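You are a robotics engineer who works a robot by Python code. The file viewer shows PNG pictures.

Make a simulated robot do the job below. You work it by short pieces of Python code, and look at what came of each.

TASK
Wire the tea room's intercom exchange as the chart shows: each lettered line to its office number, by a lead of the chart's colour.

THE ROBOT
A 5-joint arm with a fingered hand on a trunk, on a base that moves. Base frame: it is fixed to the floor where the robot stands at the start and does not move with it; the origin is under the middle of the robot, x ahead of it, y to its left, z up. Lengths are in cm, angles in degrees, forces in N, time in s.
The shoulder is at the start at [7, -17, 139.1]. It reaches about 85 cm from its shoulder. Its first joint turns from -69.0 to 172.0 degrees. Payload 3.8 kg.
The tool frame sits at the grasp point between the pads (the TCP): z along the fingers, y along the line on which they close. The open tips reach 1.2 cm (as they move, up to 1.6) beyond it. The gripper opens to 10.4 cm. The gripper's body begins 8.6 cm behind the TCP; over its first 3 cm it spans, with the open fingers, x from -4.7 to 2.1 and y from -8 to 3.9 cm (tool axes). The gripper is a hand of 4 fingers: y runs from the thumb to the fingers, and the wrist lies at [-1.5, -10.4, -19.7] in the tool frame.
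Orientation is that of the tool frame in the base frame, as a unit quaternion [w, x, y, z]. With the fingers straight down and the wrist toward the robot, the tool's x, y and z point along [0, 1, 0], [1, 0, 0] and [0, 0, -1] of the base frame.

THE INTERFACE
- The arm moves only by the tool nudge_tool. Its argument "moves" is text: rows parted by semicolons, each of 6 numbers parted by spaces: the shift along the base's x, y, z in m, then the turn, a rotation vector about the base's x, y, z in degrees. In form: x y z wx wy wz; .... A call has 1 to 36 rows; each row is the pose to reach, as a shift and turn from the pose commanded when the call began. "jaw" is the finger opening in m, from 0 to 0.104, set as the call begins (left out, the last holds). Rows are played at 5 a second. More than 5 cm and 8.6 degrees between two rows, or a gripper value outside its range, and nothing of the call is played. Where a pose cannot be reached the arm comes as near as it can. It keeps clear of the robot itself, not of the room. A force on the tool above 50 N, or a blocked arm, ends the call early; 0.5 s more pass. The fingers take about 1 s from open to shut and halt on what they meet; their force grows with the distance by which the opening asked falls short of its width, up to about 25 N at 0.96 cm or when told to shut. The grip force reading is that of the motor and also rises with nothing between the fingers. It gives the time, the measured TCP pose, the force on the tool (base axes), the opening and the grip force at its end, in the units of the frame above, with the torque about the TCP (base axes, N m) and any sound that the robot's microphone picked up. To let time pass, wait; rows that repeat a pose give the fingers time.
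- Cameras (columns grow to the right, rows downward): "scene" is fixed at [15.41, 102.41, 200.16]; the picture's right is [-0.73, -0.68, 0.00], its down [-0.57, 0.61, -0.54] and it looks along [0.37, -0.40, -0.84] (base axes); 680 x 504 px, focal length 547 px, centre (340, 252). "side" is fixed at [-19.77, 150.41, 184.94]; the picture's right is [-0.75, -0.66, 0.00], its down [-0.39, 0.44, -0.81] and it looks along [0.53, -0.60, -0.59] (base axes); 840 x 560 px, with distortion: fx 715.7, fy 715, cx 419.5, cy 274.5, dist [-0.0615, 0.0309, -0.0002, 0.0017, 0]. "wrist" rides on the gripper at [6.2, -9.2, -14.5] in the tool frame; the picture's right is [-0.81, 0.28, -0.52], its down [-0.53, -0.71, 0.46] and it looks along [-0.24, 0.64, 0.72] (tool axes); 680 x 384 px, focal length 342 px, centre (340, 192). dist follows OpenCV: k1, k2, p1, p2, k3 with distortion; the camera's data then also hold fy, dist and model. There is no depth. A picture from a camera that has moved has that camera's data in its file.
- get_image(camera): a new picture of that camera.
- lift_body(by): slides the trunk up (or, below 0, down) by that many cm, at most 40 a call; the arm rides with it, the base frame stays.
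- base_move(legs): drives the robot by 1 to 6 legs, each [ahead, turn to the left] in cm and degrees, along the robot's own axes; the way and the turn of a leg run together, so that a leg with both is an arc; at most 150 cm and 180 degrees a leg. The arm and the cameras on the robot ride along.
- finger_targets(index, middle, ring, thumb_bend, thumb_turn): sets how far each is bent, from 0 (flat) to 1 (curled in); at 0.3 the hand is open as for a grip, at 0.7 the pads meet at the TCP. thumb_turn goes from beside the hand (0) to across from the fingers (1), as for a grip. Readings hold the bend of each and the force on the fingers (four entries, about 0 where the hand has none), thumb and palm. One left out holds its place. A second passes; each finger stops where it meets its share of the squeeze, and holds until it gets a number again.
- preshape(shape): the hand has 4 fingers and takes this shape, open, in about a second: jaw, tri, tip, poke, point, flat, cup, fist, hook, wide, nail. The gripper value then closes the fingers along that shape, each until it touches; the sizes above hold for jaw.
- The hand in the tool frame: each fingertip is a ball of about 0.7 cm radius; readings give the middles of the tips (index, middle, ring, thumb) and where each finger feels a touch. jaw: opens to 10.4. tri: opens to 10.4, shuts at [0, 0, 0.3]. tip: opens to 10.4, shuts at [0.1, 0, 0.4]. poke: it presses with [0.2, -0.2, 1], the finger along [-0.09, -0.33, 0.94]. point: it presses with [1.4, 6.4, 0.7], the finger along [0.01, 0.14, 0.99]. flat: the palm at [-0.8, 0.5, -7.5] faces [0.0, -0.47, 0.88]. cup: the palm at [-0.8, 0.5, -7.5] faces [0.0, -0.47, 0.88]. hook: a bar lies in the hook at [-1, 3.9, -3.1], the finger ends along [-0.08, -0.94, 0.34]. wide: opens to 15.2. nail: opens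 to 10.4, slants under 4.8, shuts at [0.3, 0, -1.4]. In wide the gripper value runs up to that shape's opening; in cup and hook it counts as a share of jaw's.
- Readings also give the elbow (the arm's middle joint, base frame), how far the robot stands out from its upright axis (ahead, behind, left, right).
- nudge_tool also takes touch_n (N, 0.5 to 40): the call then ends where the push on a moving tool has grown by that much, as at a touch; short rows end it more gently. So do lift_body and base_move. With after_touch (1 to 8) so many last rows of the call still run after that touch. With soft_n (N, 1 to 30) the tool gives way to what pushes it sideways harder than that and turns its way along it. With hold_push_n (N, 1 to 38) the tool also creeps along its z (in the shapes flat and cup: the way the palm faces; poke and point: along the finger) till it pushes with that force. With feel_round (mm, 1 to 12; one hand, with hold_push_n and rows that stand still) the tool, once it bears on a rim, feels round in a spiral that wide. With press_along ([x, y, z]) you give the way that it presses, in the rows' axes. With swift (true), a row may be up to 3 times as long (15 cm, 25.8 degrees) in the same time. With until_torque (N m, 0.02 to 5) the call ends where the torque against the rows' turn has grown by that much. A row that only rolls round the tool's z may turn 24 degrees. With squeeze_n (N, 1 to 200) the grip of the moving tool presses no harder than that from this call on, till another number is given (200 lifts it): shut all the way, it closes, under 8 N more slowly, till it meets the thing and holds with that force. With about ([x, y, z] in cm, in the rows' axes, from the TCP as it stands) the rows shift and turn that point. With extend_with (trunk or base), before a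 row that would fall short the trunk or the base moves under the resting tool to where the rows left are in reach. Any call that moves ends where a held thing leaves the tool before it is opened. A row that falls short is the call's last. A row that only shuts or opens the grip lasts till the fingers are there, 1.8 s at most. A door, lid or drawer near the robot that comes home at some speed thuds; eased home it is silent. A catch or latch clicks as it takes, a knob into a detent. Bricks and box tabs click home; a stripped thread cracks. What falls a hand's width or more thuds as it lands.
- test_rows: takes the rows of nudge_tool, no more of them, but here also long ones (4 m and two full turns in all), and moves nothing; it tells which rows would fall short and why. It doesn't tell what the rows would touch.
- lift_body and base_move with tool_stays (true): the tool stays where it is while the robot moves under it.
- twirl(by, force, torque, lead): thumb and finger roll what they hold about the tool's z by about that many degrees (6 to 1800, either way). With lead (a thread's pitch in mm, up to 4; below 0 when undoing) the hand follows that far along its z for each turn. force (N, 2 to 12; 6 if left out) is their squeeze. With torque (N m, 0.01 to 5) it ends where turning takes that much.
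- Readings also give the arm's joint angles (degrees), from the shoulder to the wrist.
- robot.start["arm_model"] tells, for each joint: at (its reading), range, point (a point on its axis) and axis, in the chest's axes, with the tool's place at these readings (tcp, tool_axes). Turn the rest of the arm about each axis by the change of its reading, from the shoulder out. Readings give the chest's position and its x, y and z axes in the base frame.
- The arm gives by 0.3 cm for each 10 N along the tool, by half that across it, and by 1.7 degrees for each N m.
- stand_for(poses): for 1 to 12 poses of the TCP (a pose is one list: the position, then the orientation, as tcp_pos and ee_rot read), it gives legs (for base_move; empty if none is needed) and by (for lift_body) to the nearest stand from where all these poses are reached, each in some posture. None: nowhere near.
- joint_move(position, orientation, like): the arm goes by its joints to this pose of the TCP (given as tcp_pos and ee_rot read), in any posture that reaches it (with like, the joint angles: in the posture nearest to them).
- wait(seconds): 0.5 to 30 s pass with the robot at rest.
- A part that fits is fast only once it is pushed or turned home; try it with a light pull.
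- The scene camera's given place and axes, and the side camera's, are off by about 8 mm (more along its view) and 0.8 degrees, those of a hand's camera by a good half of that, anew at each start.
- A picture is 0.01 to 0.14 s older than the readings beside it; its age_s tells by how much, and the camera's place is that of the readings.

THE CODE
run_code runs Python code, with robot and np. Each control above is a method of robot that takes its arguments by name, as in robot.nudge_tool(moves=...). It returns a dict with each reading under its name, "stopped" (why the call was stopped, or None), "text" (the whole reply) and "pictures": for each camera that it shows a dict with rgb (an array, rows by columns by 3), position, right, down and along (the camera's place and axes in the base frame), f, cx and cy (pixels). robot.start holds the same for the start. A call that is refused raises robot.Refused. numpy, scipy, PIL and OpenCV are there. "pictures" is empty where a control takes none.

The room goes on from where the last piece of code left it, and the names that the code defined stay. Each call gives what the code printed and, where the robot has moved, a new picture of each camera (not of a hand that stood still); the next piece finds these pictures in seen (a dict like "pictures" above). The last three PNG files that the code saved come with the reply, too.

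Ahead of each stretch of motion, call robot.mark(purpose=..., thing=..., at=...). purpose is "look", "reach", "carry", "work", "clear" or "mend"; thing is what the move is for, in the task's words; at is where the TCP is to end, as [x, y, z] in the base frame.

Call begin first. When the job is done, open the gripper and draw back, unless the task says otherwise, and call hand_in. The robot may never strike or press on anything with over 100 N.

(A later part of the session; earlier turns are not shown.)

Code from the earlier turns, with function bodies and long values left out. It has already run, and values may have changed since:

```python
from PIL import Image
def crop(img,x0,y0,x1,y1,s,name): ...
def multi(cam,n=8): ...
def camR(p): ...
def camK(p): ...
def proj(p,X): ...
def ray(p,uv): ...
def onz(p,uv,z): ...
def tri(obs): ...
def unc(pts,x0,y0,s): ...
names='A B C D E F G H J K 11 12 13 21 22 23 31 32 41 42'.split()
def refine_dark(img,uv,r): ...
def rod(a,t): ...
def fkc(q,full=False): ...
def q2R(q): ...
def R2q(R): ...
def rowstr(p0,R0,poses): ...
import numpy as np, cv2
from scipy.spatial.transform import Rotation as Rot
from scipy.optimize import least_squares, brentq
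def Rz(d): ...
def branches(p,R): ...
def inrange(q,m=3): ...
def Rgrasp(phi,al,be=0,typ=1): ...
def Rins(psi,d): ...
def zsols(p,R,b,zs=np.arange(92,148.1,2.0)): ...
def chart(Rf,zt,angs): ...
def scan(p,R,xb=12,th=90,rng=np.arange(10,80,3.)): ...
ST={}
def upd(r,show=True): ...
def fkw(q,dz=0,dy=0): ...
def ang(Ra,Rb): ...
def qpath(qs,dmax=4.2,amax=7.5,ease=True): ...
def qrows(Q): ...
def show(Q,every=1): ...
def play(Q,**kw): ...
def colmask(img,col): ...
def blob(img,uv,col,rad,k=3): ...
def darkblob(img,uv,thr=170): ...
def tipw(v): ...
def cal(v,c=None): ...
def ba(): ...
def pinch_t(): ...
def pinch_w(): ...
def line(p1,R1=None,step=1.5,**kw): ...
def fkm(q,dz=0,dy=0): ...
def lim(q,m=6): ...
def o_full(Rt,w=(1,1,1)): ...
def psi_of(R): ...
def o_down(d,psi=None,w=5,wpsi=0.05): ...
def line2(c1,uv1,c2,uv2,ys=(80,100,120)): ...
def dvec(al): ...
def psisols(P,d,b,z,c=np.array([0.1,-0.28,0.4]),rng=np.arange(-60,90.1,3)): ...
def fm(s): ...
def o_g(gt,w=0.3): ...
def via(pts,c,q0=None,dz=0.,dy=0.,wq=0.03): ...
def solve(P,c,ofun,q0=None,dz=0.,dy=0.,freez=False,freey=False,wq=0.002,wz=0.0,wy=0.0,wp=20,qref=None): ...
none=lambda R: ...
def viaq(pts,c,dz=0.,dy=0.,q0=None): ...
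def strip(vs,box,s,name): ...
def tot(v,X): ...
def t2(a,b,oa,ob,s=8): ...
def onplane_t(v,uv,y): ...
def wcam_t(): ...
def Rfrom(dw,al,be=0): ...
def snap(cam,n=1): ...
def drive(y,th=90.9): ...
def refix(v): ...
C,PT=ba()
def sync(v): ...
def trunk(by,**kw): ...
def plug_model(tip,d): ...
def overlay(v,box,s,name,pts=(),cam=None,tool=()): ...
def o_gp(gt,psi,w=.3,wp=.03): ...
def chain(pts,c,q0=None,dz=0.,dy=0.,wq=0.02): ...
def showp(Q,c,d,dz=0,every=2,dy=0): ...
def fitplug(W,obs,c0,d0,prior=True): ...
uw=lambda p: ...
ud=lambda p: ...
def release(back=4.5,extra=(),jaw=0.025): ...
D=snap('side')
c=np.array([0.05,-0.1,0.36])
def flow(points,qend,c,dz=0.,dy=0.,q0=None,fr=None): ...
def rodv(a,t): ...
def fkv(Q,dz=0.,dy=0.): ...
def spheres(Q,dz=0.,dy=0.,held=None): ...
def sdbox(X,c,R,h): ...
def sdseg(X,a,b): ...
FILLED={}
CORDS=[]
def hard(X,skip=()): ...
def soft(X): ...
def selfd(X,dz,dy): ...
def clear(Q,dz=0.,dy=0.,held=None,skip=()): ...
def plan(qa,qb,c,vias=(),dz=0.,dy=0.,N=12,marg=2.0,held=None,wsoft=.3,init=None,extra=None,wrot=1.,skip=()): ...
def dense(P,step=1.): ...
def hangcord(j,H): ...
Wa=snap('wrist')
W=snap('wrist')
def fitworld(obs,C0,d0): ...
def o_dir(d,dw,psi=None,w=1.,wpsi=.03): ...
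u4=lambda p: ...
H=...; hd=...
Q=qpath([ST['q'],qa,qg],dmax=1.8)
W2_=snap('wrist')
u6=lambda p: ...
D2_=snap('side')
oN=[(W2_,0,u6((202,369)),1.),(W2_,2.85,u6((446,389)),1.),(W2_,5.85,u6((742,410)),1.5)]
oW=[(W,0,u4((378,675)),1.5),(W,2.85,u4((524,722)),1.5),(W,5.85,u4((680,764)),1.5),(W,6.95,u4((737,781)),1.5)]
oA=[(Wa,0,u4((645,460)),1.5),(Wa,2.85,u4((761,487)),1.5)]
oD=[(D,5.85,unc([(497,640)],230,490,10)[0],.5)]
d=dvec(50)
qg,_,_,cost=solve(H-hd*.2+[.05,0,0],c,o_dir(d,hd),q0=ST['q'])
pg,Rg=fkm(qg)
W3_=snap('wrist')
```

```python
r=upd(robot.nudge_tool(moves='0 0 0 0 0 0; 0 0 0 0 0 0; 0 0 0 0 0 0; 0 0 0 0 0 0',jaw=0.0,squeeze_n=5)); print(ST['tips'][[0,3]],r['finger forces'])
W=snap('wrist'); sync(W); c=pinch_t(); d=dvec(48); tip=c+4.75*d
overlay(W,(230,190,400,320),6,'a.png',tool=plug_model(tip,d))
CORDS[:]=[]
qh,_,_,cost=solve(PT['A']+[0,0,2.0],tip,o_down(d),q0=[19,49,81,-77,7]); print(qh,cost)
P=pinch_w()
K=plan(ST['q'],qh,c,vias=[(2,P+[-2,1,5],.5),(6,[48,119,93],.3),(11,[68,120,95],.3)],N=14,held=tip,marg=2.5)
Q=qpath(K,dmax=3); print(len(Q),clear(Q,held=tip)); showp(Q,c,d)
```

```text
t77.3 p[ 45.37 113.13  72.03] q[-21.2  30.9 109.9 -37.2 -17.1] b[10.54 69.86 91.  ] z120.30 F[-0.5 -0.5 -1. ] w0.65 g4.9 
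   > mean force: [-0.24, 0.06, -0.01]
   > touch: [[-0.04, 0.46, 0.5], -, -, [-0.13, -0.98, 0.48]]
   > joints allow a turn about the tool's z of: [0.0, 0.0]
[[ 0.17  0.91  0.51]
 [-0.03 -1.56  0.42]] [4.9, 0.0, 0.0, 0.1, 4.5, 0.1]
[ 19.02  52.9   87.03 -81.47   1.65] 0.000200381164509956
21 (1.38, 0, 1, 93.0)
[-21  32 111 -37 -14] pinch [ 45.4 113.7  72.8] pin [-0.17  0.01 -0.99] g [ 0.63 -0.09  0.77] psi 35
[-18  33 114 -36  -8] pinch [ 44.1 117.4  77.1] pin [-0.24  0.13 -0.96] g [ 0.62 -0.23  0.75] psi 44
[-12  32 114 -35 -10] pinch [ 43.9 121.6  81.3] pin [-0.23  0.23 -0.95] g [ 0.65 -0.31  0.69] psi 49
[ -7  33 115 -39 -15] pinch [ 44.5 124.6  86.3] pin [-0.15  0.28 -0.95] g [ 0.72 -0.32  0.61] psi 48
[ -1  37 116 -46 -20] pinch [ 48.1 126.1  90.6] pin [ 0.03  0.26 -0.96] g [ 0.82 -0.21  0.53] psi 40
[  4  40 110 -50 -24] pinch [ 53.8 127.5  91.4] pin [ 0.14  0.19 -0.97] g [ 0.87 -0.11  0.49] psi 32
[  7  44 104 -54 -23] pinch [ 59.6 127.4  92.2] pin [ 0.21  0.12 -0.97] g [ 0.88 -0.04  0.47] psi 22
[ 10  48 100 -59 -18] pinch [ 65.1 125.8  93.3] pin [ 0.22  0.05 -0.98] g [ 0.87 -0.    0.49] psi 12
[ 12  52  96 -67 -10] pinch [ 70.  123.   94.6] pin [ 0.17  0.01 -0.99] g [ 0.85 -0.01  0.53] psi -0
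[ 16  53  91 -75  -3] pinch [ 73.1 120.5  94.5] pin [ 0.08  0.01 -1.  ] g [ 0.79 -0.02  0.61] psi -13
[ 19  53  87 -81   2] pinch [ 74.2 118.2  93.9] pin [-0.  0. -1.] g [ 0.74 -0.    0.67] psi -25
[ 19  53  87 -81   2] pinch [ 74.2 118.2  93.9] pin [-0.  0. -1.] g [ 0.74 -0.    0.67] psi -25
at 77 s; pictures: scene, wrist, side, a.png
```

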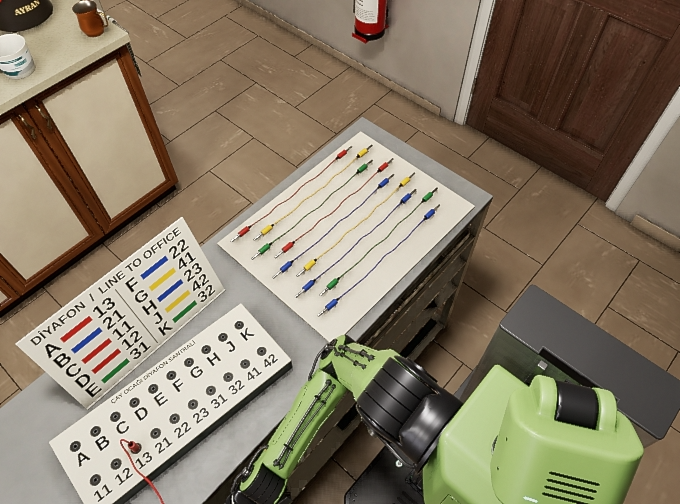

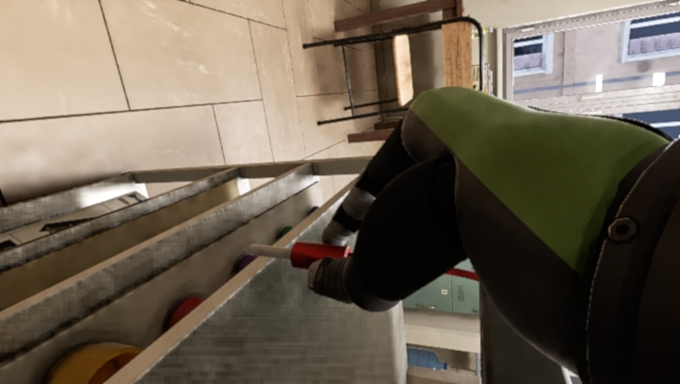

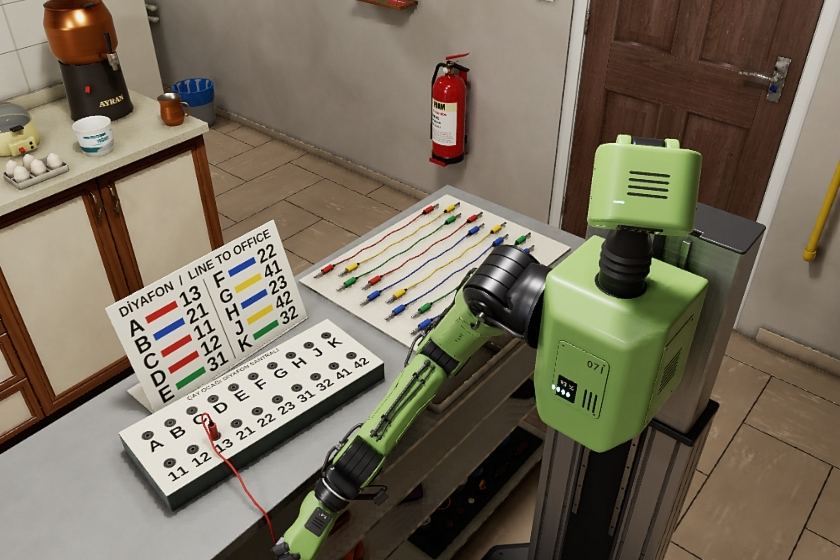

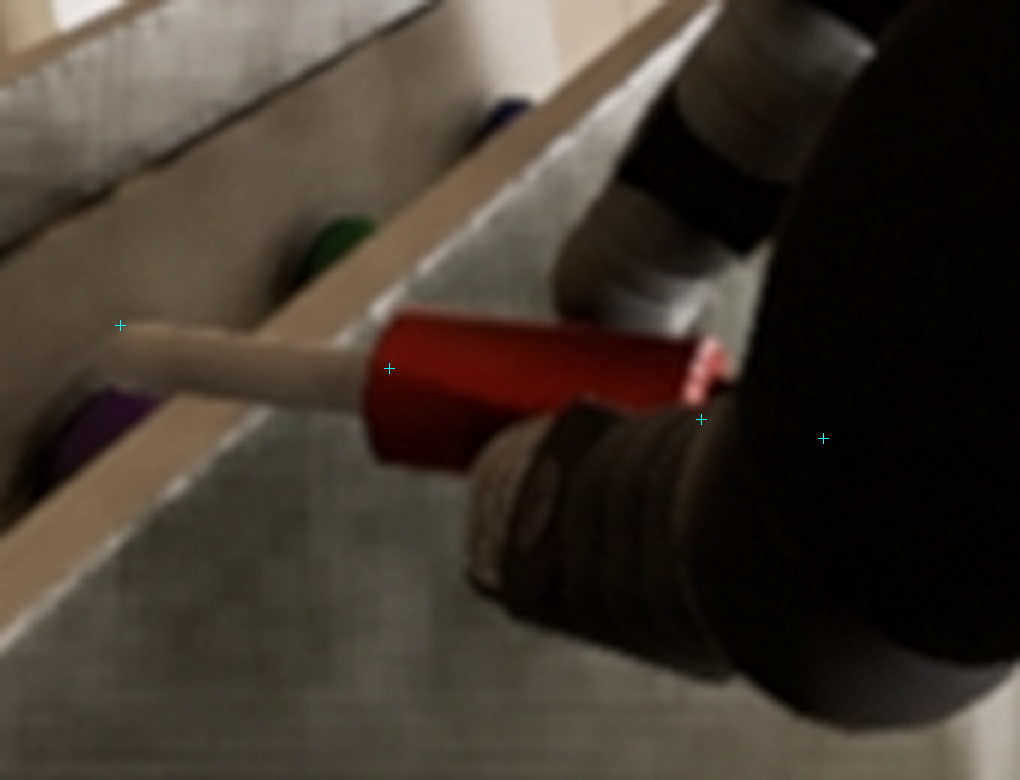

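```python
def leash(j,L=20.5):
    A=PT[j]+[0,0,4.2]
    return lambda P,R: np.maximum(0,np.linalg.norm((P-A)*[1,1,0],axis=-1)-L)[:,1:]*2
K=plan(ST['q'],qh,c,vias=[(2,P+[-1.5,1,6],.5),(6,[48,119,94],.5),(11,[68,121,96],.3)],N=14,held=tip,marg=2.0,extra=leash('13',20.5))
Q=qpath(K,dmax=3); print(len(Q),[clear([q],held=tip)[0] for q in Q]); showp(Q,c,d)
```

```text
18 [1.24, 1.86, 2.15, 2.0, 2.22, 2.82, 3.07, 4.06, 4.48, 5.05, 4.97, 3.51, 3.5, 3.53, 3.36, 2.83, 2.09, 1.69]
[-21  31 113 -41 -16] pinch [ 45.5 113.3  73. ] pin [-0.14 -0.03 -0.99] g [ 0.65 -0.04  0.76] psi 31
[-17  33 122 -54 -11] pinch [ 44.7 114.4  78.7] pin [-0.16 -0.01 -0.99] g [ 0.64 -0.06  0.77] psi 29
[-12  37 128 -64  -8] pinch [ 45.3 116.   84.4] pin [-0.14  0.04 -0.99] g [ 0.66 -0.09  0.75] psi 27
[ -6  40 131 -72  -5] pinch [ 46.7 117.7  89.8] pin [-0.11  0.11 -0.99] g [ 0.69 -0.14  0.71] psi 26
[  0  44 129 -78  -2] pinch [ 50.1 119.4  94.1] pin [-0.06  0.15 -0.99] g [ 0.72 -0.16  0.68] psi 21
[  5  47 122 -81  -1] pinch [ 55.8 120.3  95.3] pin [-0.01  0.13 -0.99] g [ 0.74 -0.13  0.66] psi 10
[ 10  50 113 -82   0] pinch [ 61.6 120.8  95.7] pin [ 0.03  0.1  -0.99] g [ 0.75 -0.1   0.65] psi 1
[ 14  52 102 -81   1] pinch [ 67.4 120.4  95.5] pin [ 0.04  0.06 -1.  ] g [ 0.76 -0.07  0.65] psi -9
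[ 18  53  90 -81   2] pinch [ 72.9 118.8  94.3] pin [ 0.01  0.01 -1.  ] g [ 0.75 -0.02  0.66] psi -21
[ 19  53  87 -81   2] pinch [ 74.2 118.2  93.9] pin [-0.  0. -1.] g [ 0.74 -0.    0.67] psi -25
at 77 s; pictures: none, as the robot has not moved
```

```python
robot.mark(purpose='carry',thing='second red plug, to line jack A',at=[74.0,118.3,89.2])
r=play(Q); W=snap('wrist'); S=snap('scene'); D=snap('side'); sync(W); c=pinch_t(); print(ST['tips'][[0,3]])
def looks(j,tip,d,W,S,D):
    twm=W['tp']+plug_model(tip,d)@W['tR'].T; P=np.r_[twm,[PT[n] for n in names]]
    a=overlay(W,(190,195,370,295),6,None,pts=P[4:],tool=plug_model(tip,d)); ims=[]; global OS,OD
    org=[]
    for v in (S,D):
        u=np.round(proj(cal(v),PT[j]+[0,0,4])[0]).astype(int); h,w=v['rgb'].shape[:2]; x0=int(np.clip(u[0]-22,0,w-45)); y0=int(np.clip(u[1]-22,0,h-45)); org.append((x0,y0))
        ims.append(overlay(v,(x0,y0,x0+45,y0+45),12,None,pts=P))
    OS,OD=org
    Image.fromarray(np.vstack([a,np.hstack(ims)])).save('a.png')
uw=lambda p:unc([p],190,195,6)[0]
us=lambda p:unc([(p[0],p[1]-600)],*OS,12)[0]
ud=lambda p:unc([(p[0]-540,p[1]-600)],*OD,12)[0]
looks('A',tip,d,W,S,D)
```

```text
t81.5 p[ 74.02 118.62  94.27] q[ 19.1  52.9  86.9 -81.3   1.7] b[10.54 69.86 91.  ] z120.30 F[-1.1  0.6  0. ] w0.66 g4.9 
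   > touch: [[-0.04, 0.4, 0.48], -, -, [-0.15, -0.97, 0.45]]
   > joints allow a turn about the tool's z of: [0.0, 0.0]
[[ 0.17  0.91  0.51]
 [-0.03 -1.56  0.42]]
at 81 s; pictures: scene, wrist, side, a.png
```

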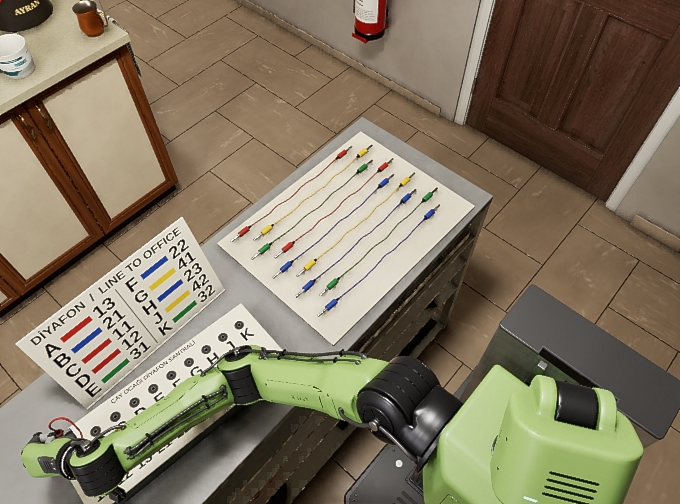

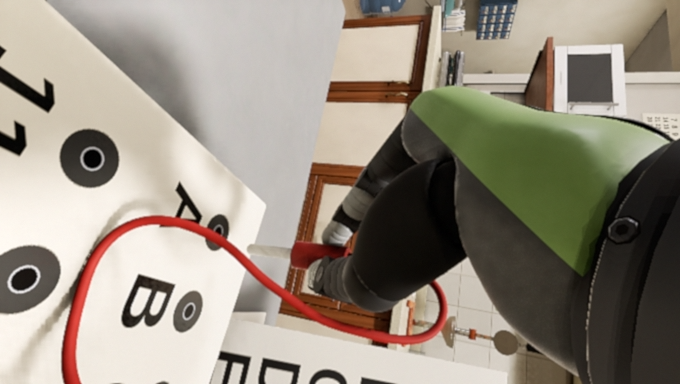

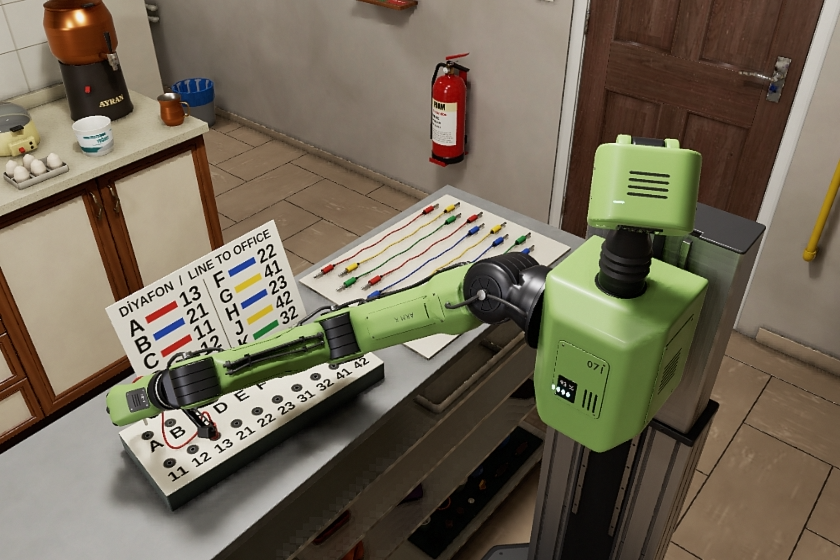

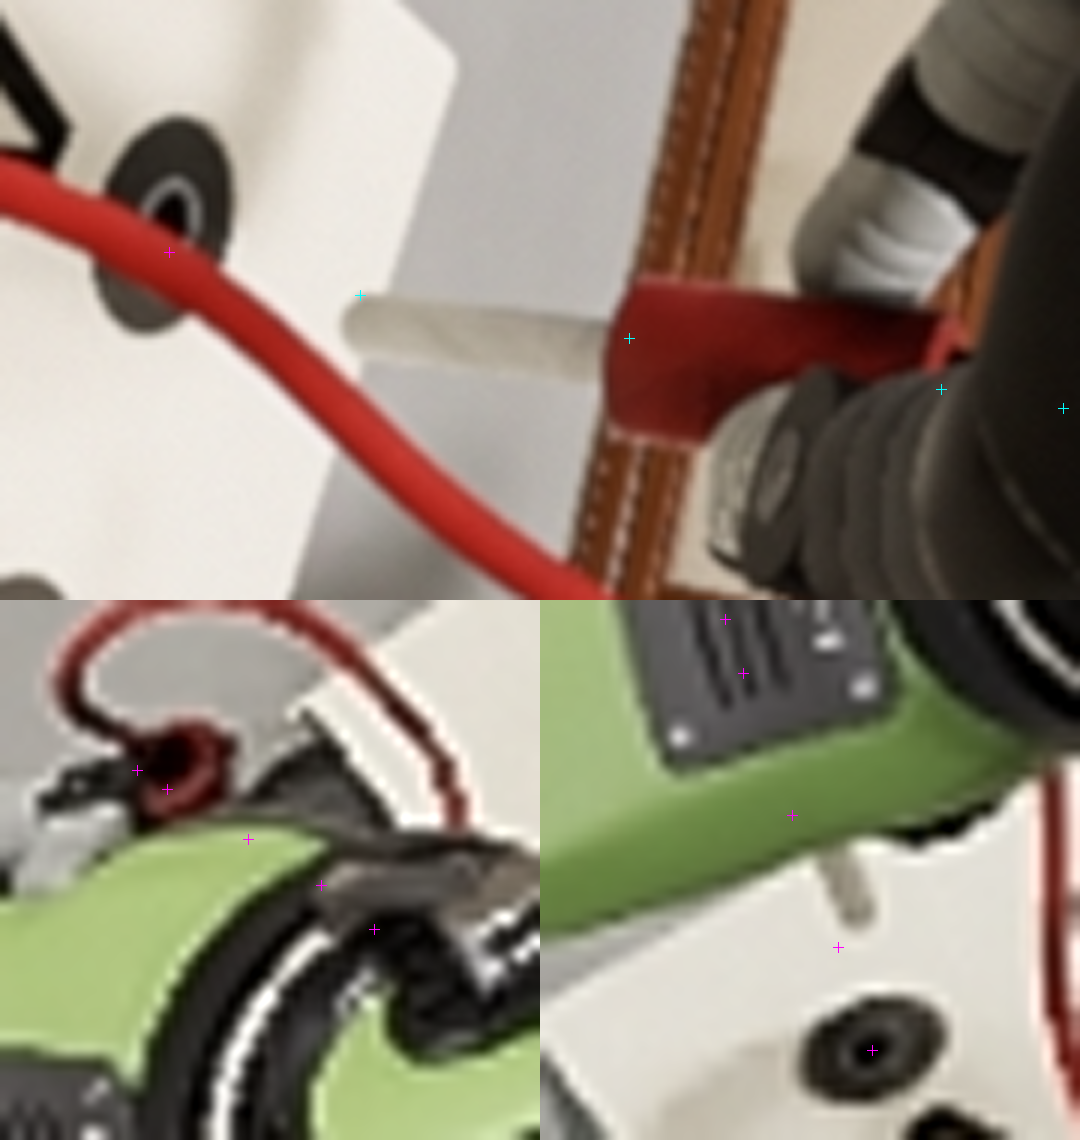

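```python
lib19=r'''
def _tmpl(res=.04,R=1.45):
    n=int(R/res); yy,xx=np.mgrid[-n:n+1,-n:n+1]*res; r=np.hypot(xx,yy)
    t=np.where(r<.34,0.,np.where(r<.45,.6,np.where(r<1.13,.25,1.))).astype(np.float32)
    return cv2.GaussianBlur(t,(0,0),1.6)
JT=_tmpl()
def findjack(v,n,search=.8,res=.04,dbg=None):
    cv=cal(v); m=int((1.45+search)/res); yy,xx=np.mgrid[-m:m+1,-m:m+1]*res
    X=np.stack([xx.ravel()+PT[n][0],yy.ravel()+PT[n][1],np.full(xx.size,PT[n][2])],1)
    if ((PT[n]-cv['position'])@cv['along'])<4: return None
    uv=proj(cv,X).astype(np.float32); h,w=v['rgb'].shape[:2]; u0=proj(cv,PT[n])[0]
    if not(12<u0[0]<w-12 and 12<u0[1]<h-12): return None
    g=v['rgb'].astype(np.float32).min(2); pch=cv2.remap(g,uv[:,0].reshape(xx.shape),uv[:,1].reshape(xx.shape),cv2.INTER_LINEAR,borderMode=cv2.BORDER_REPLICATE)
    hp=lambda a:a-cv2.GaussianBlur(a,(0,0),5,borderType=cv2.BORDER_REPLICATE)
    S=cv2.matchTemplate(hp(np.log(pch+20)),hp(JT),cv2.TM_CCOEFF_NORMED); i,j=np.unravel_index(S.argmax(),S.shape)
    if not(0<i<S.shape[0]-1 and 0<j<S.shape[1]-1): return None
    di=.5*(S[i-1,j]-S[i+1,j])/(S[i-1,j]-2*S[i,j]+S[i+1,j]); dj=.5*(S[i,j-1]-S[i,j+1])/(S[i,j-1]-2*S[i,j]+S[i,j+1])
    o=np.array([(j+dj-(S.shape[1]-1)/2)*res,(i+di-(S.shape[0]-1)/2)*res,0])
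    return proj(cv,PT[n]+o)[0],float(S.max()),o[:2]
def locate(W,thr=.55,manual=(),quiet=False):
    """a copy of the hand picture whose pose is corrected against the jacks that it shows"""
    obs=list(manual)
    for n in names:
        if n in FILLED or np.linalg.norm(PT[n]-W['position'])>32: continue
        o=findjack(W,n)
        if o is not None and o[1]>thr: obs.append((n,o[0])); quiet or print(n,'%.2f'%o[1],o[2],end='; ')
    def mk(x):
        V=dict(W); dR=Rot.from_rotvec(x[3:],degrees=True).as_matrix(); V['tp']=W['tp']+x[:3]; V['tR']=dR@W['tR']
        V['position']=V['tp']+dR@(W['position']-W['tp']); V['right'],V['down'],V['along']=camR(W)@dR.T; return V
    if not obs: print('no jacks seen'); return dict(W,shift=np.zeros(3))
    res=lambda x:np.r_[((proj(cal(mk(x)),[PT[n] for n,u in obs])-[u for n,u in obs])/.7).ravel(),x/[.25,.25,.15,.3,.3,.3]]
    s=least_squares(res,np.zeros(6),loss='soft_l1'); print('\nshift',s.x,'res',np.round(s.fun[:-6],1))
    V=mk(s.x); V['shift']=s.x[:3]; return V
'''
exec(lib19)
V=locate(W)
tip,d1=fitplug(V,[(V,0,uw((342,321)),.7),(V,2.85,uw((628,353)),1.),(D,0,ud((862,928)),.4),(D,None,ud((838,860)),.4),(S,5.85,us((185,767)),.5)],c,d)
print(V['tp']+V['tR']@tip-PT['A'], V['tR']@d1)
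```

```text
B 0.75 [-0.15  0.25]; 11 0.75 [-0.12  0.24]; 12 0.62 [-0.14  0.24]; 
shift [ 0.13 -0.22  0.01 -0.1  -0.01  0.  ] res [-0.1  0.3 -0.3 -0.1  0.3 -0. ]
tip [ 3.6  -0.58  3.72] d [ 0.75 -0.04  0.66] alpha 48.4 yaw -2.5 len 4.81 off [-0.06 -0.05  0.06] res [ 0.7 -0.3 -1.3  0.3  0.5 -0.1 -0.3 -1.4  0.2 -0.9  0.4  0.2  0.  -0.2]
[ 0.27 -0.58  2.03] [-0.02 -0.04 -1.  ]
at 81 s; pictures: none, as the robot has not moved
```

```python
lib20=r'''
def tipnow(j,tip,quiet=True):
    W=snap('wrist'); sync(W); V=locate(W,quiet=quiet); return W,V,V['tp']+V['tR']@tip-PT[j]
def align(j,tip,d1,shift,h=.8):
    q,_,_,cost=solve(PT[j]-shift+[0,0,h],tip,o_down(d1,psi_of(ST['R']),w=2,wpsi=.03)); print('dq',q-ST['q'],round(cost,2))
    return play(qpath([ST['q'],q],dmax=1,amax=3))
def start_in(j,tip,d1,shift):
    align(j,tip,d1,shift); W,V,e=tipnow(j,tip); print('tip error',e)
    if np.hypot(e[0],e[1])>.22:
        align(j,tip,d1,V['shift'],h=.6); W,V,e=tipnow(j,tip); print('tip error',e)
    z0=ST['p'][2]; r=trunk(-(e[2]+.75),touch_n=3); depth=z0-ST['p'][2]-e[2]; print('depth %.2f'%depth)
    return depth,W
def press(j,col,depth):
    upd(robot.nudge_tool(moves='0 0 0 0 0 0',squeeze_n=17),show=False)
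    r=trunk(-(3.7-depth),touch_n=24); snapped='snap' in r['text']
    if not snapped: print('NO SNAP'); return False
    r=trunk(min(1.1,0.2+max(ST['F'][2],0)*.05)); FILLED[j]=col; print('pull %.1f N'%-ST['F'][2]); return True
'''
exec(lib20)
robot.mark(purpose='work',thing='second red plug into jack A',at=[74.0,118.3,89.2])
depth,Wl=start_in('A',tip,d1,V['shift'])
if depth>.5: ok=press('A','red',depth)
W=snap('wrist')
Image.fromarray(np.vstack([overlay(v,(210,205,370,285),5,None,tool=plug_model(tip,d1)) for v in (Wl,W)])).save('a.png')
```

```text
dq [-4.29  0.75  1.97  4.66  3.08] 0.01
t82.4 p[ 73.49 118.93  93.11] q[ 15.   53.5  89.  -77.2   4.4] b[10.54 69.86 91.  ] z120.30 F[ 0.  -0.1 -1.2] w0.66 g4.8 
   > touch: [[0.0, 0.49, 0.51], -, -, [-0.08, -1.0, 0.48]]
   > joints allow a turn about the tool's z of: [0.0, 0.0]

shift [ 0.19 -0.27  0.06 -0.04 -0.02  0.01] res [ 0.1  0.1  0.   0.1 -0.  -0. ]
tip error [-0.18 -0.08  0.86]
t84.2 p[ 73.39 118.92  91.53] q[ 14.8  53.4  88.9 -77.    4.5] b[10.54 69.86 91.  ] z118.93 F[ 0.7  0.9 -0.4] w0.66 g4.8 
   > touch: [[-0.04, 0.52, 0.5], -, -, [-0.07, -0.94, 0.52]]
depth 0.72
t87.4 p[ 73.   119.18  89.04] q[ 15.1  53.4  89.7 -77.6   4.4] b[10.54 69.87 91.  ] z115.95 F[-8.5  3.1  4.8] w0.00 g5.3 
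NO SNAP
at 87 s; pictures: scene, wrist, side, a.png
```

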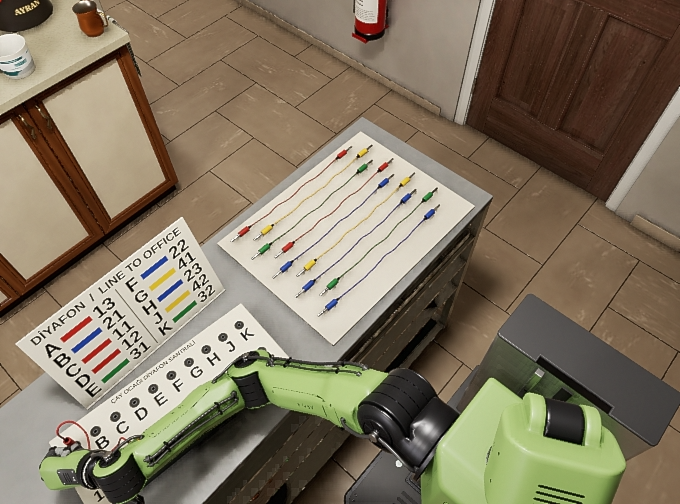

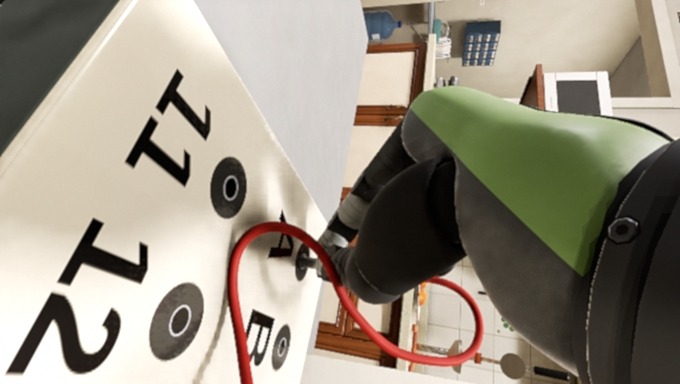

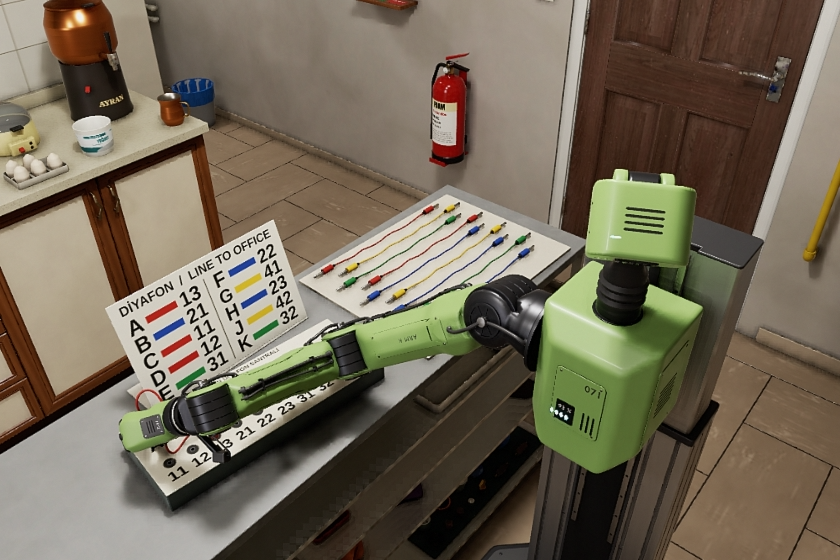

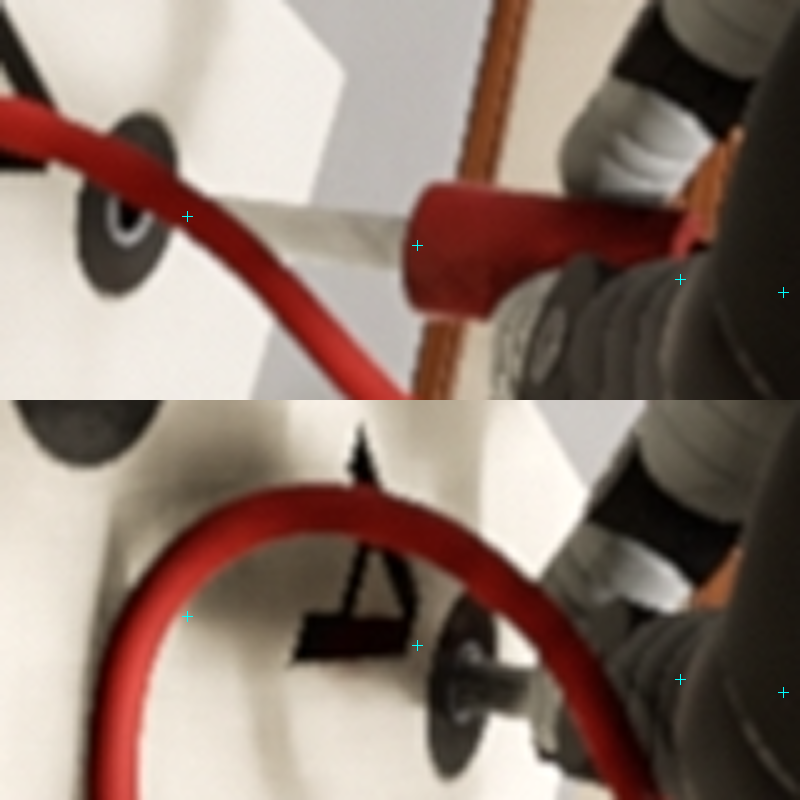

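```python
robot.mark(purpose='mend',thing='red plug partway in jack A',at=[73.9,118.7,90.3])
r=upd(robot.nudge_tool(moves='0 0 0 0 0 0; 0 0 0 0 0 0',jaw=0.026,squeeze_n=5))
r=trunk(1.5); W,V,e=tipnow('A',c,quiet=False); print('pinch rel. jack',e,ST['tips'][[0,3]])
S=snap('scene'); D=snap('side'); looks('A',tip,d1,V,S,D)
```

```text
t90.0 p[ 72.92 119.25  88.9 ] q[ 15.2  53.2  90.1 -78.    4.3] b[10.54 69.86 91.  ] z115.97 F[0.2 0.6 1. ] w2.61 g0.0 
   > mean force: [-0.5, 0.09, 0.17]
   > joints allow a turn about the tool's z of: [0.0, 0.0]
t90.9 p[ 72.86 119.13  90.37] q[ 15.2  53.3  90.2 -78.1   4.4] b[10.54 69.86 91.  ] z117.30 F[ 0.2 -0.1 -0.4] w2.65 g0.0 
B 0.57 [-0.66  0.4 ]; 11 0.64 [-0.46  0.28]; 12 0.65 [-0.45  0.39]; 
shift [ 0.23 -0.36  0.19 -0.03  0.01  0.05] res [ 0.1  0.   0.1  0.  -0.   0.1]
pinch rel. jack [-0.85  0.27  2.94] [[-0.01  1.96  0.38]
 [-0.04 -2.09  0.29]]
at 91 s; pictures: scene, wrist, side, a.png
```

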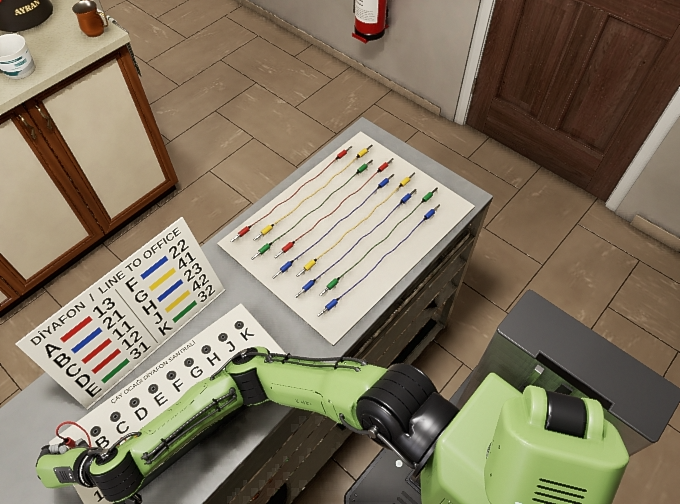

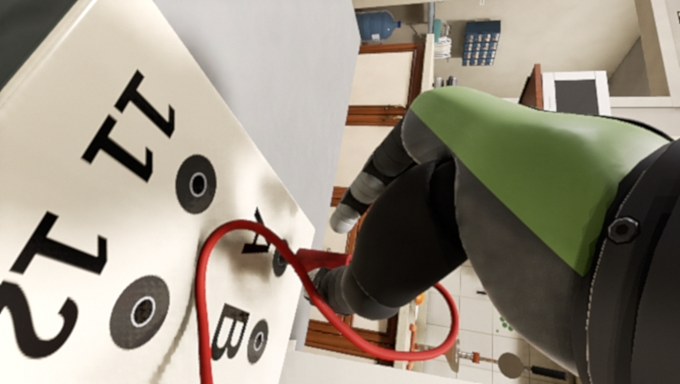

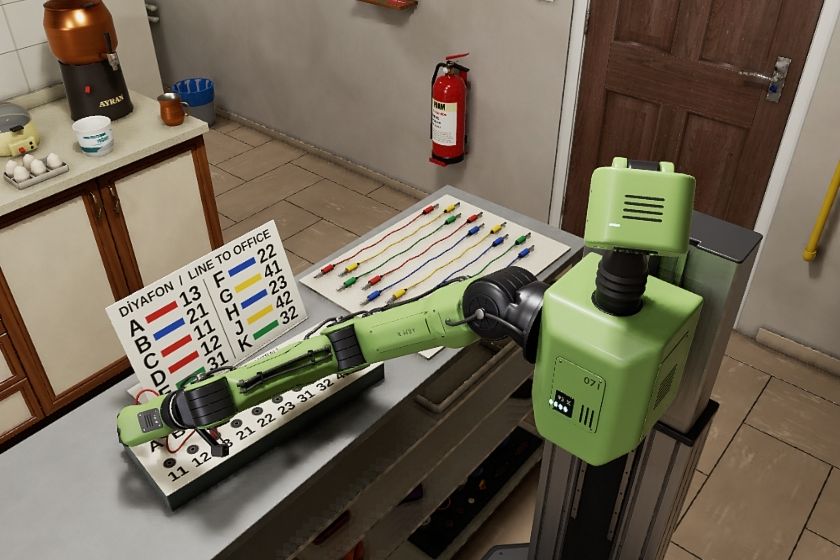

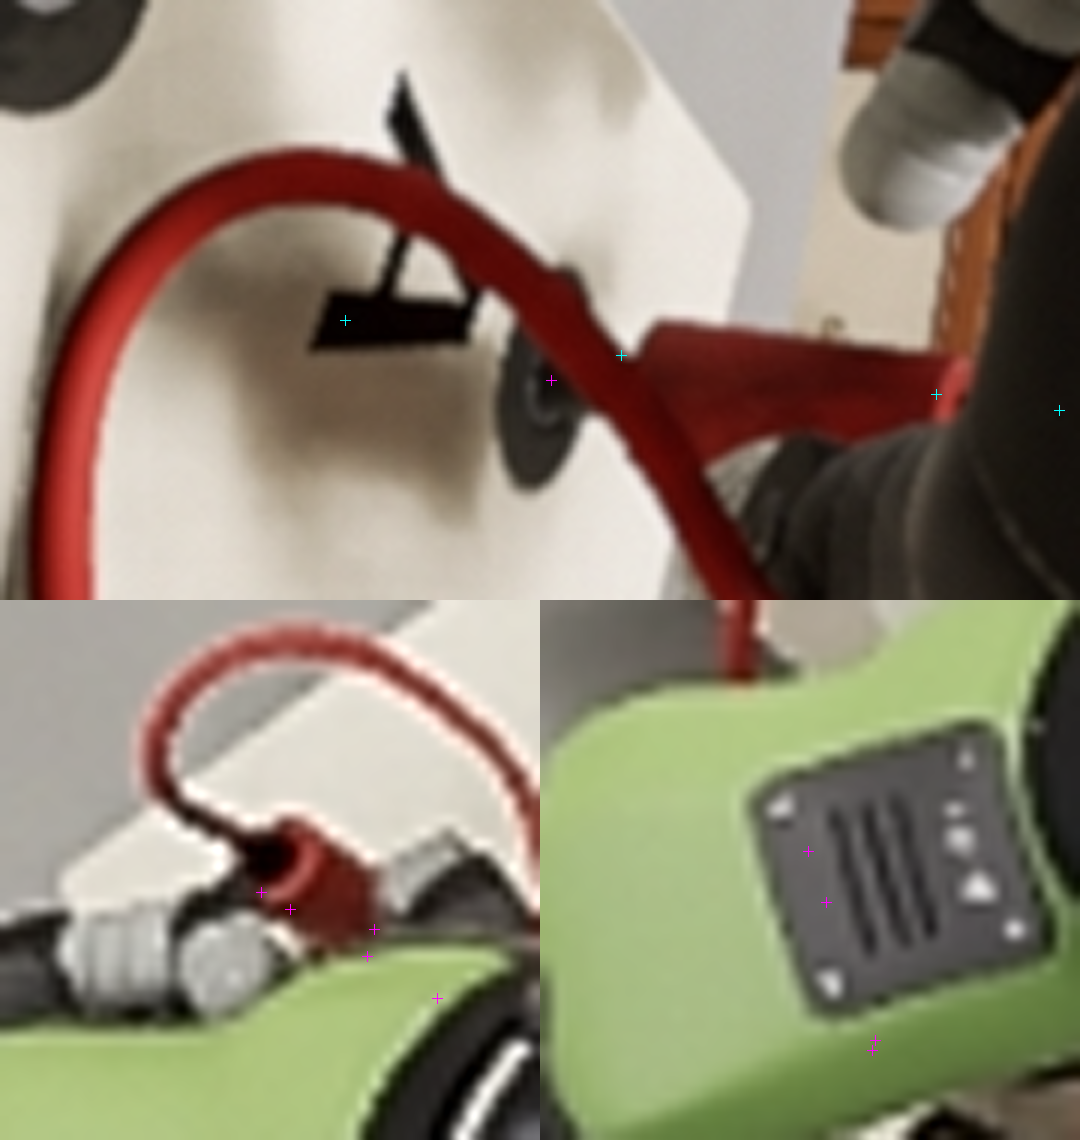

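```python
CC=np.array([0.08,-0.15,0.42])
q,_,_,cost=solve(PT['A']-V['shift']+[0,0,2.8],CC,o_down(dvec(48),psi_of(ST['R']),w=.5,wpsi=.1)); print(q-ST['q'],cost)
r=play(qpath([ST['q'],q],dmax=.6,amax=3)); W,V,e=tipnow('A',CC,quiet=False); print('pinch rel. jack',e,V['tR'].T@e)
d=V['tR'].T@[0,0,-1]; overlay(V,(230,190,400,320),6,'a.png',tool=plug_model(CC+4.6*d,d),pts=[PT['A']])
```

```text
[ 2.01 -0.53 -2.7  -1.3  -1.99] 0.0803366099140115
t91.8 p[ 73.67 118.74  90.24] q[ 17.2  52.8  87.5 -79.3   2.5] b[10.54 69.86 91.  ] z117.29 F[ 0.3 -0.4  0.4] w2.65 g0.1 
   > joints allow a turn about the tool's z of: [0.0, 0.0]
B 0.73 [-0.21  0.23]; 11 0.76 [-0.23  0.25]; 12 0.75 [-0.23  0.24]; 
shift [ 0.24 -0.23 -0.01 -0.01  0.    0.04] res [-0.1 -0.  -0.   0.1  0.1 -0. ]
pinch rel. jack [-0.02  0.03  2.82] [-2.09  0.04 -1.9 ]
at 92 s; pictures: scene, wrist, side, a.png
```

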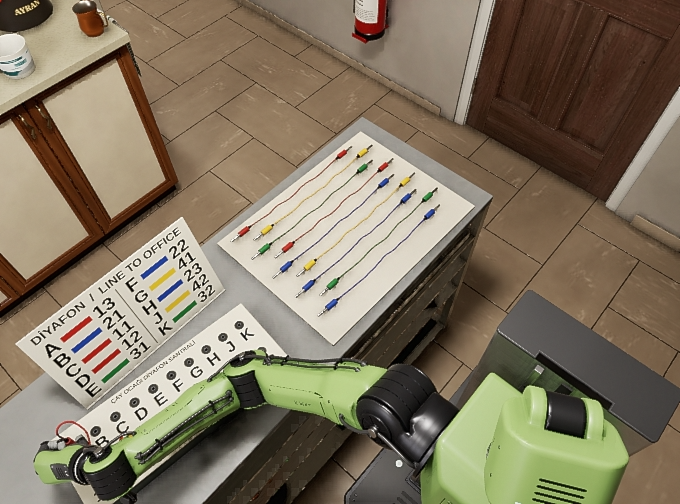

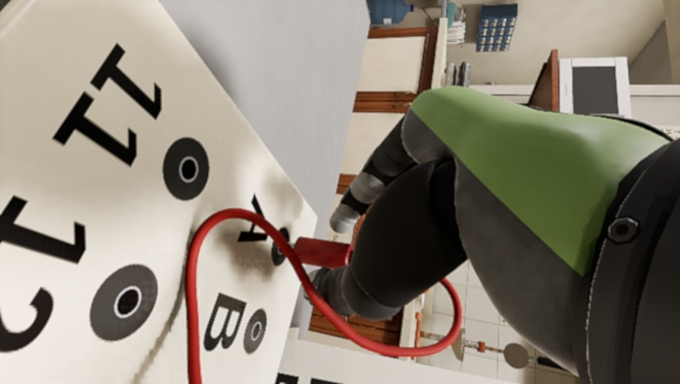

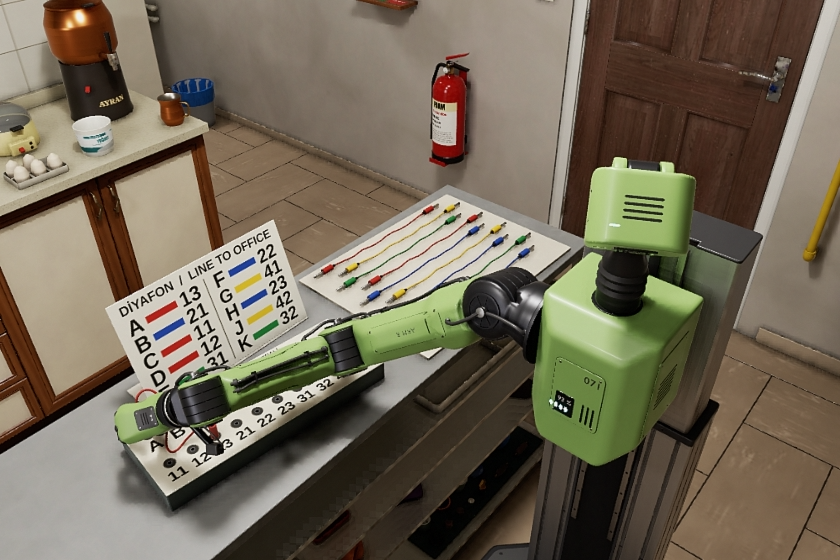

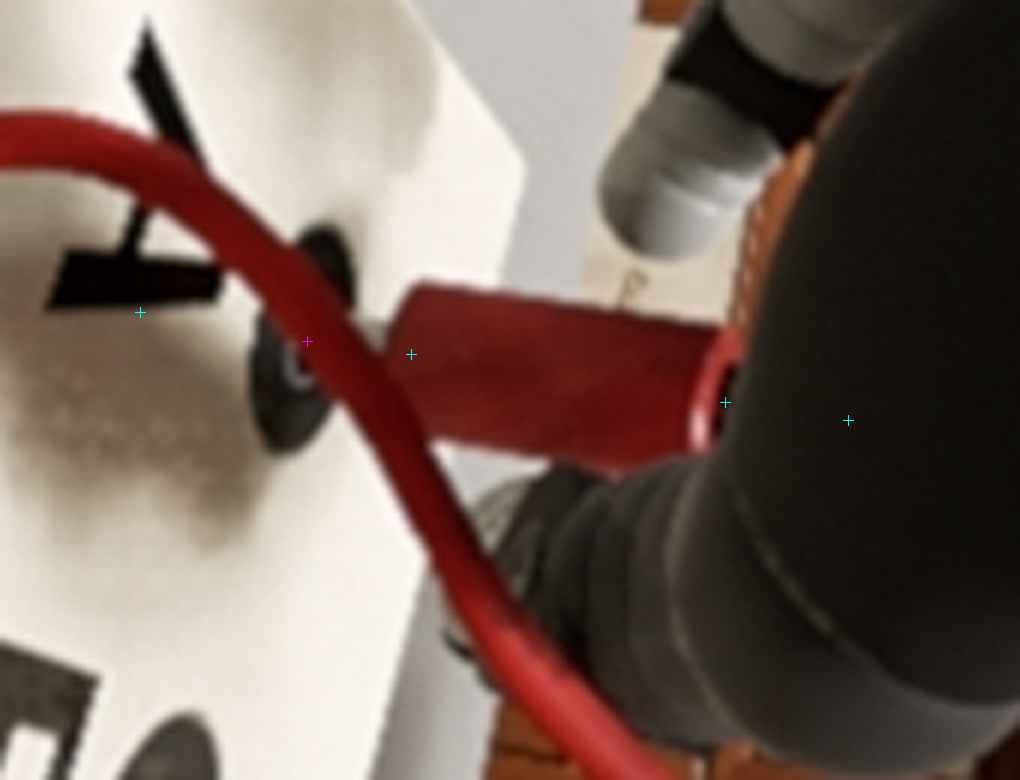

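```python
lib21=r'''
import re
def offset(r,d):
    """how far the plug's axis lies outside the pinch line, from the touch points (cm)"""
    m=re.search(r'touch: \[\[(.*?)\].*\[(.*?)\]\]',r['text'])
    if not m: return None
    g=np.array([-d[2],0,d[0]]); g/=np.linalg.norm(g); t=[np.array(eval(m.group(i))) for i in (1,2)]
    return float(np.mean([(t[0]-ST['tips'][0])@g,(t[1]-ST['tips'][3])@g])*2.4)
def shut(n,rows=4): return upd(robot.nudge_tool(moves='; '.join(['0 0 0 0 0 0']*rows),jaw=0.0,squeeze_n=n))
def push(j,col,by):
    r=trunk(-by,touch_n=24)
    if 'snap' not in r['text']: print('NO SNAP'); return False
    r=trunk(min(1.15,0.22+max(ST['F'][2],0)*.05)); FILLED[j]=col; print('pull %.1f N'%-ST['F'][2]); return True
'''
exec(lib21)
robot.mark(purpose='work',thing='second red plug into jack A',at=[73.7,118.7,89.0])
r=shut(16,5); print(r['finger forces'],ST['tips'][[0,3]],offset(r,d))
ok=push('A','red',1.85); W=snap('wrist'); overlay(W,(230,190,400,320),5,'a.png')
```

```text
t94.1 p[ 73.7  118.73  90.22] q[ 17.1  52.8  87.5 -79.2   2.6] b[10.54 69.86 91.  ] z117.29 F[-0.7  0.6  0.1] w1.03 g14.9 
   > mean force: [-0.37, -0.1, 0.09]
   > touch: [[0.15, 0.68, 0.43], -, -, [0.03, -0.85, 0.38]]
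   > joints allow a turn about the tool's z of: [0.0, 0.0]
[12.8, 0.0, 0.0, 0.1, 13.8, 0.1] [[ 0.13  1.12  0.42]
 [ 0.03 -1.21  0.33]] 0.03767173165485057
t96.0 p[ 73.48 118.72  89.04] q[ 17.5  52.9  87.8 -79.4   2.4] b[10.54 69.86 91.  ] z115.61 F[-2.5 -1.4 10.5] w1.03 g15.9 
   > touch: [[0.11, 0.68, 0.41], -, -, [-0.44, -0.73, 0.29]]
NO SNAP
at 96 s; pictures: scene, wrist, side, a.png
```

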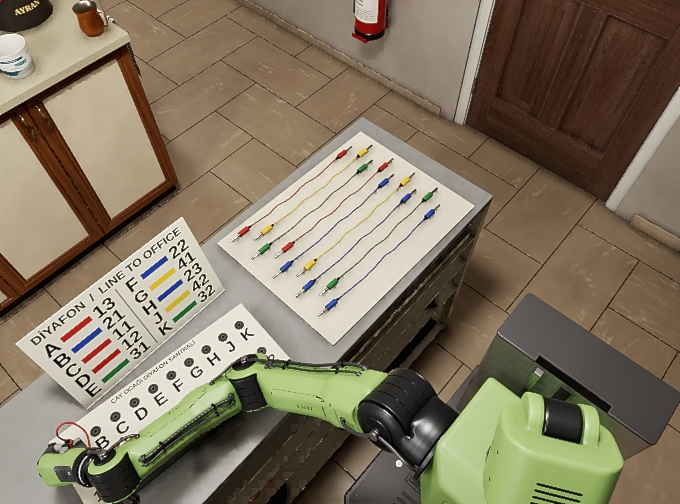

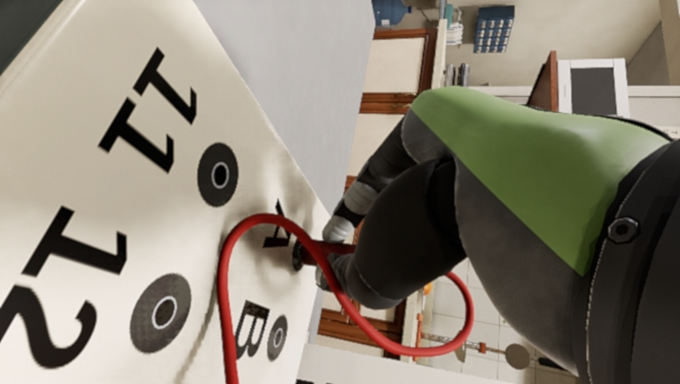

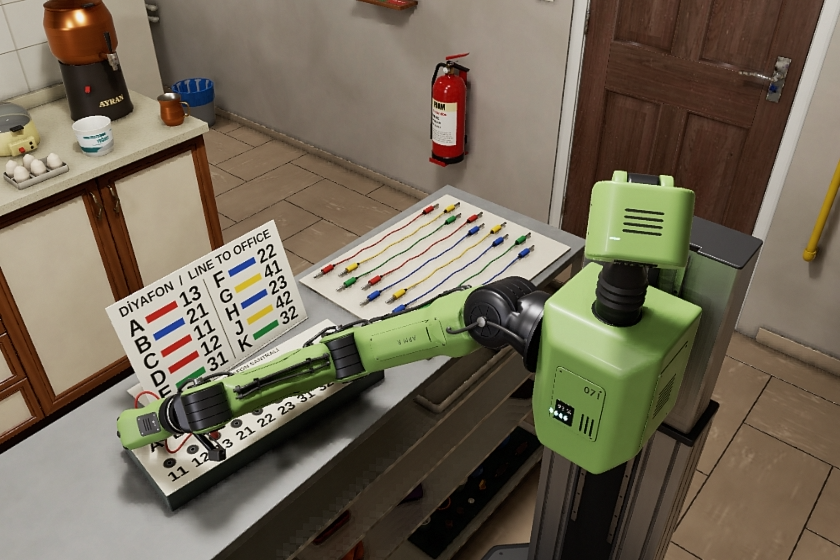

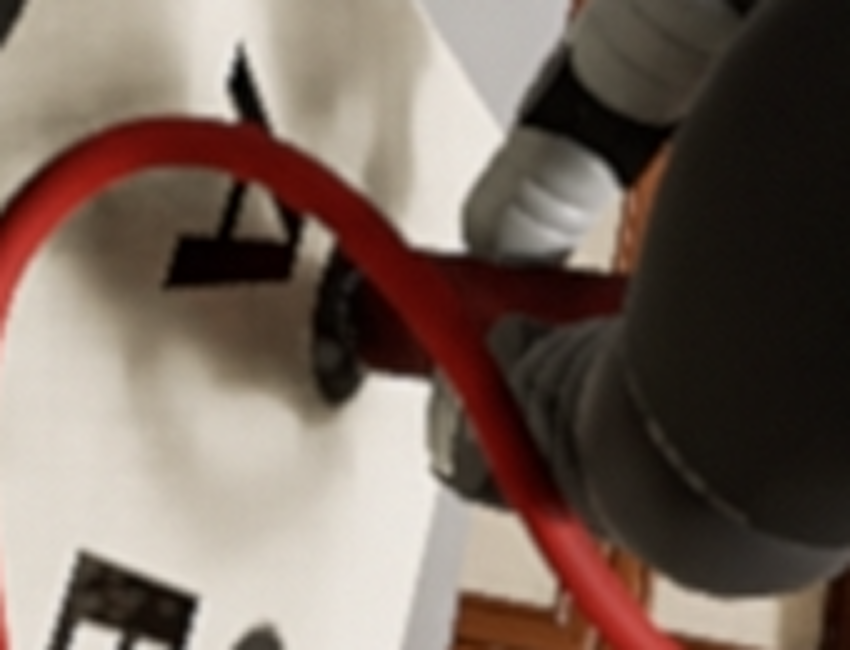

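```python
ok=push('A','red',.75); W=snap('wrist'); overlay(W,(230,190,400,320),5,'a.png'); print(ST['tips'][[0,3]])
```

```text
t97.0 p[ 73.33 118.84  88.39] q[ 17.5  52.9  88.  -79.5   2.5] b[10.53 69.87 91.  ] z114.85 F[-6.2  0.7 12.4] w0.91 g16.0 
   > touch: [[0.09, 0.68, 0.44], -, -, [-0.5, -0.67, 0.34]]
   > heard: snap
t97.8 p[ 73.28 118.79  88.71] q[ 17.2  52.8  88.  -79.5   2.6] b[10.53 69.87 91.  ] z115.57 F[-5.9  1.7  0.7] w0.83 g15.5 
   > touch: [[0.06, 0.51, 0.5], -, -, [-0.26, -0.7, 0.45]]
pull -0.7 N
[[ 0.31  0.8   0.32]
 [-0.31 -1.18  0.23]]
at 98 s; pictures: scene, wrist, side, a.png
```

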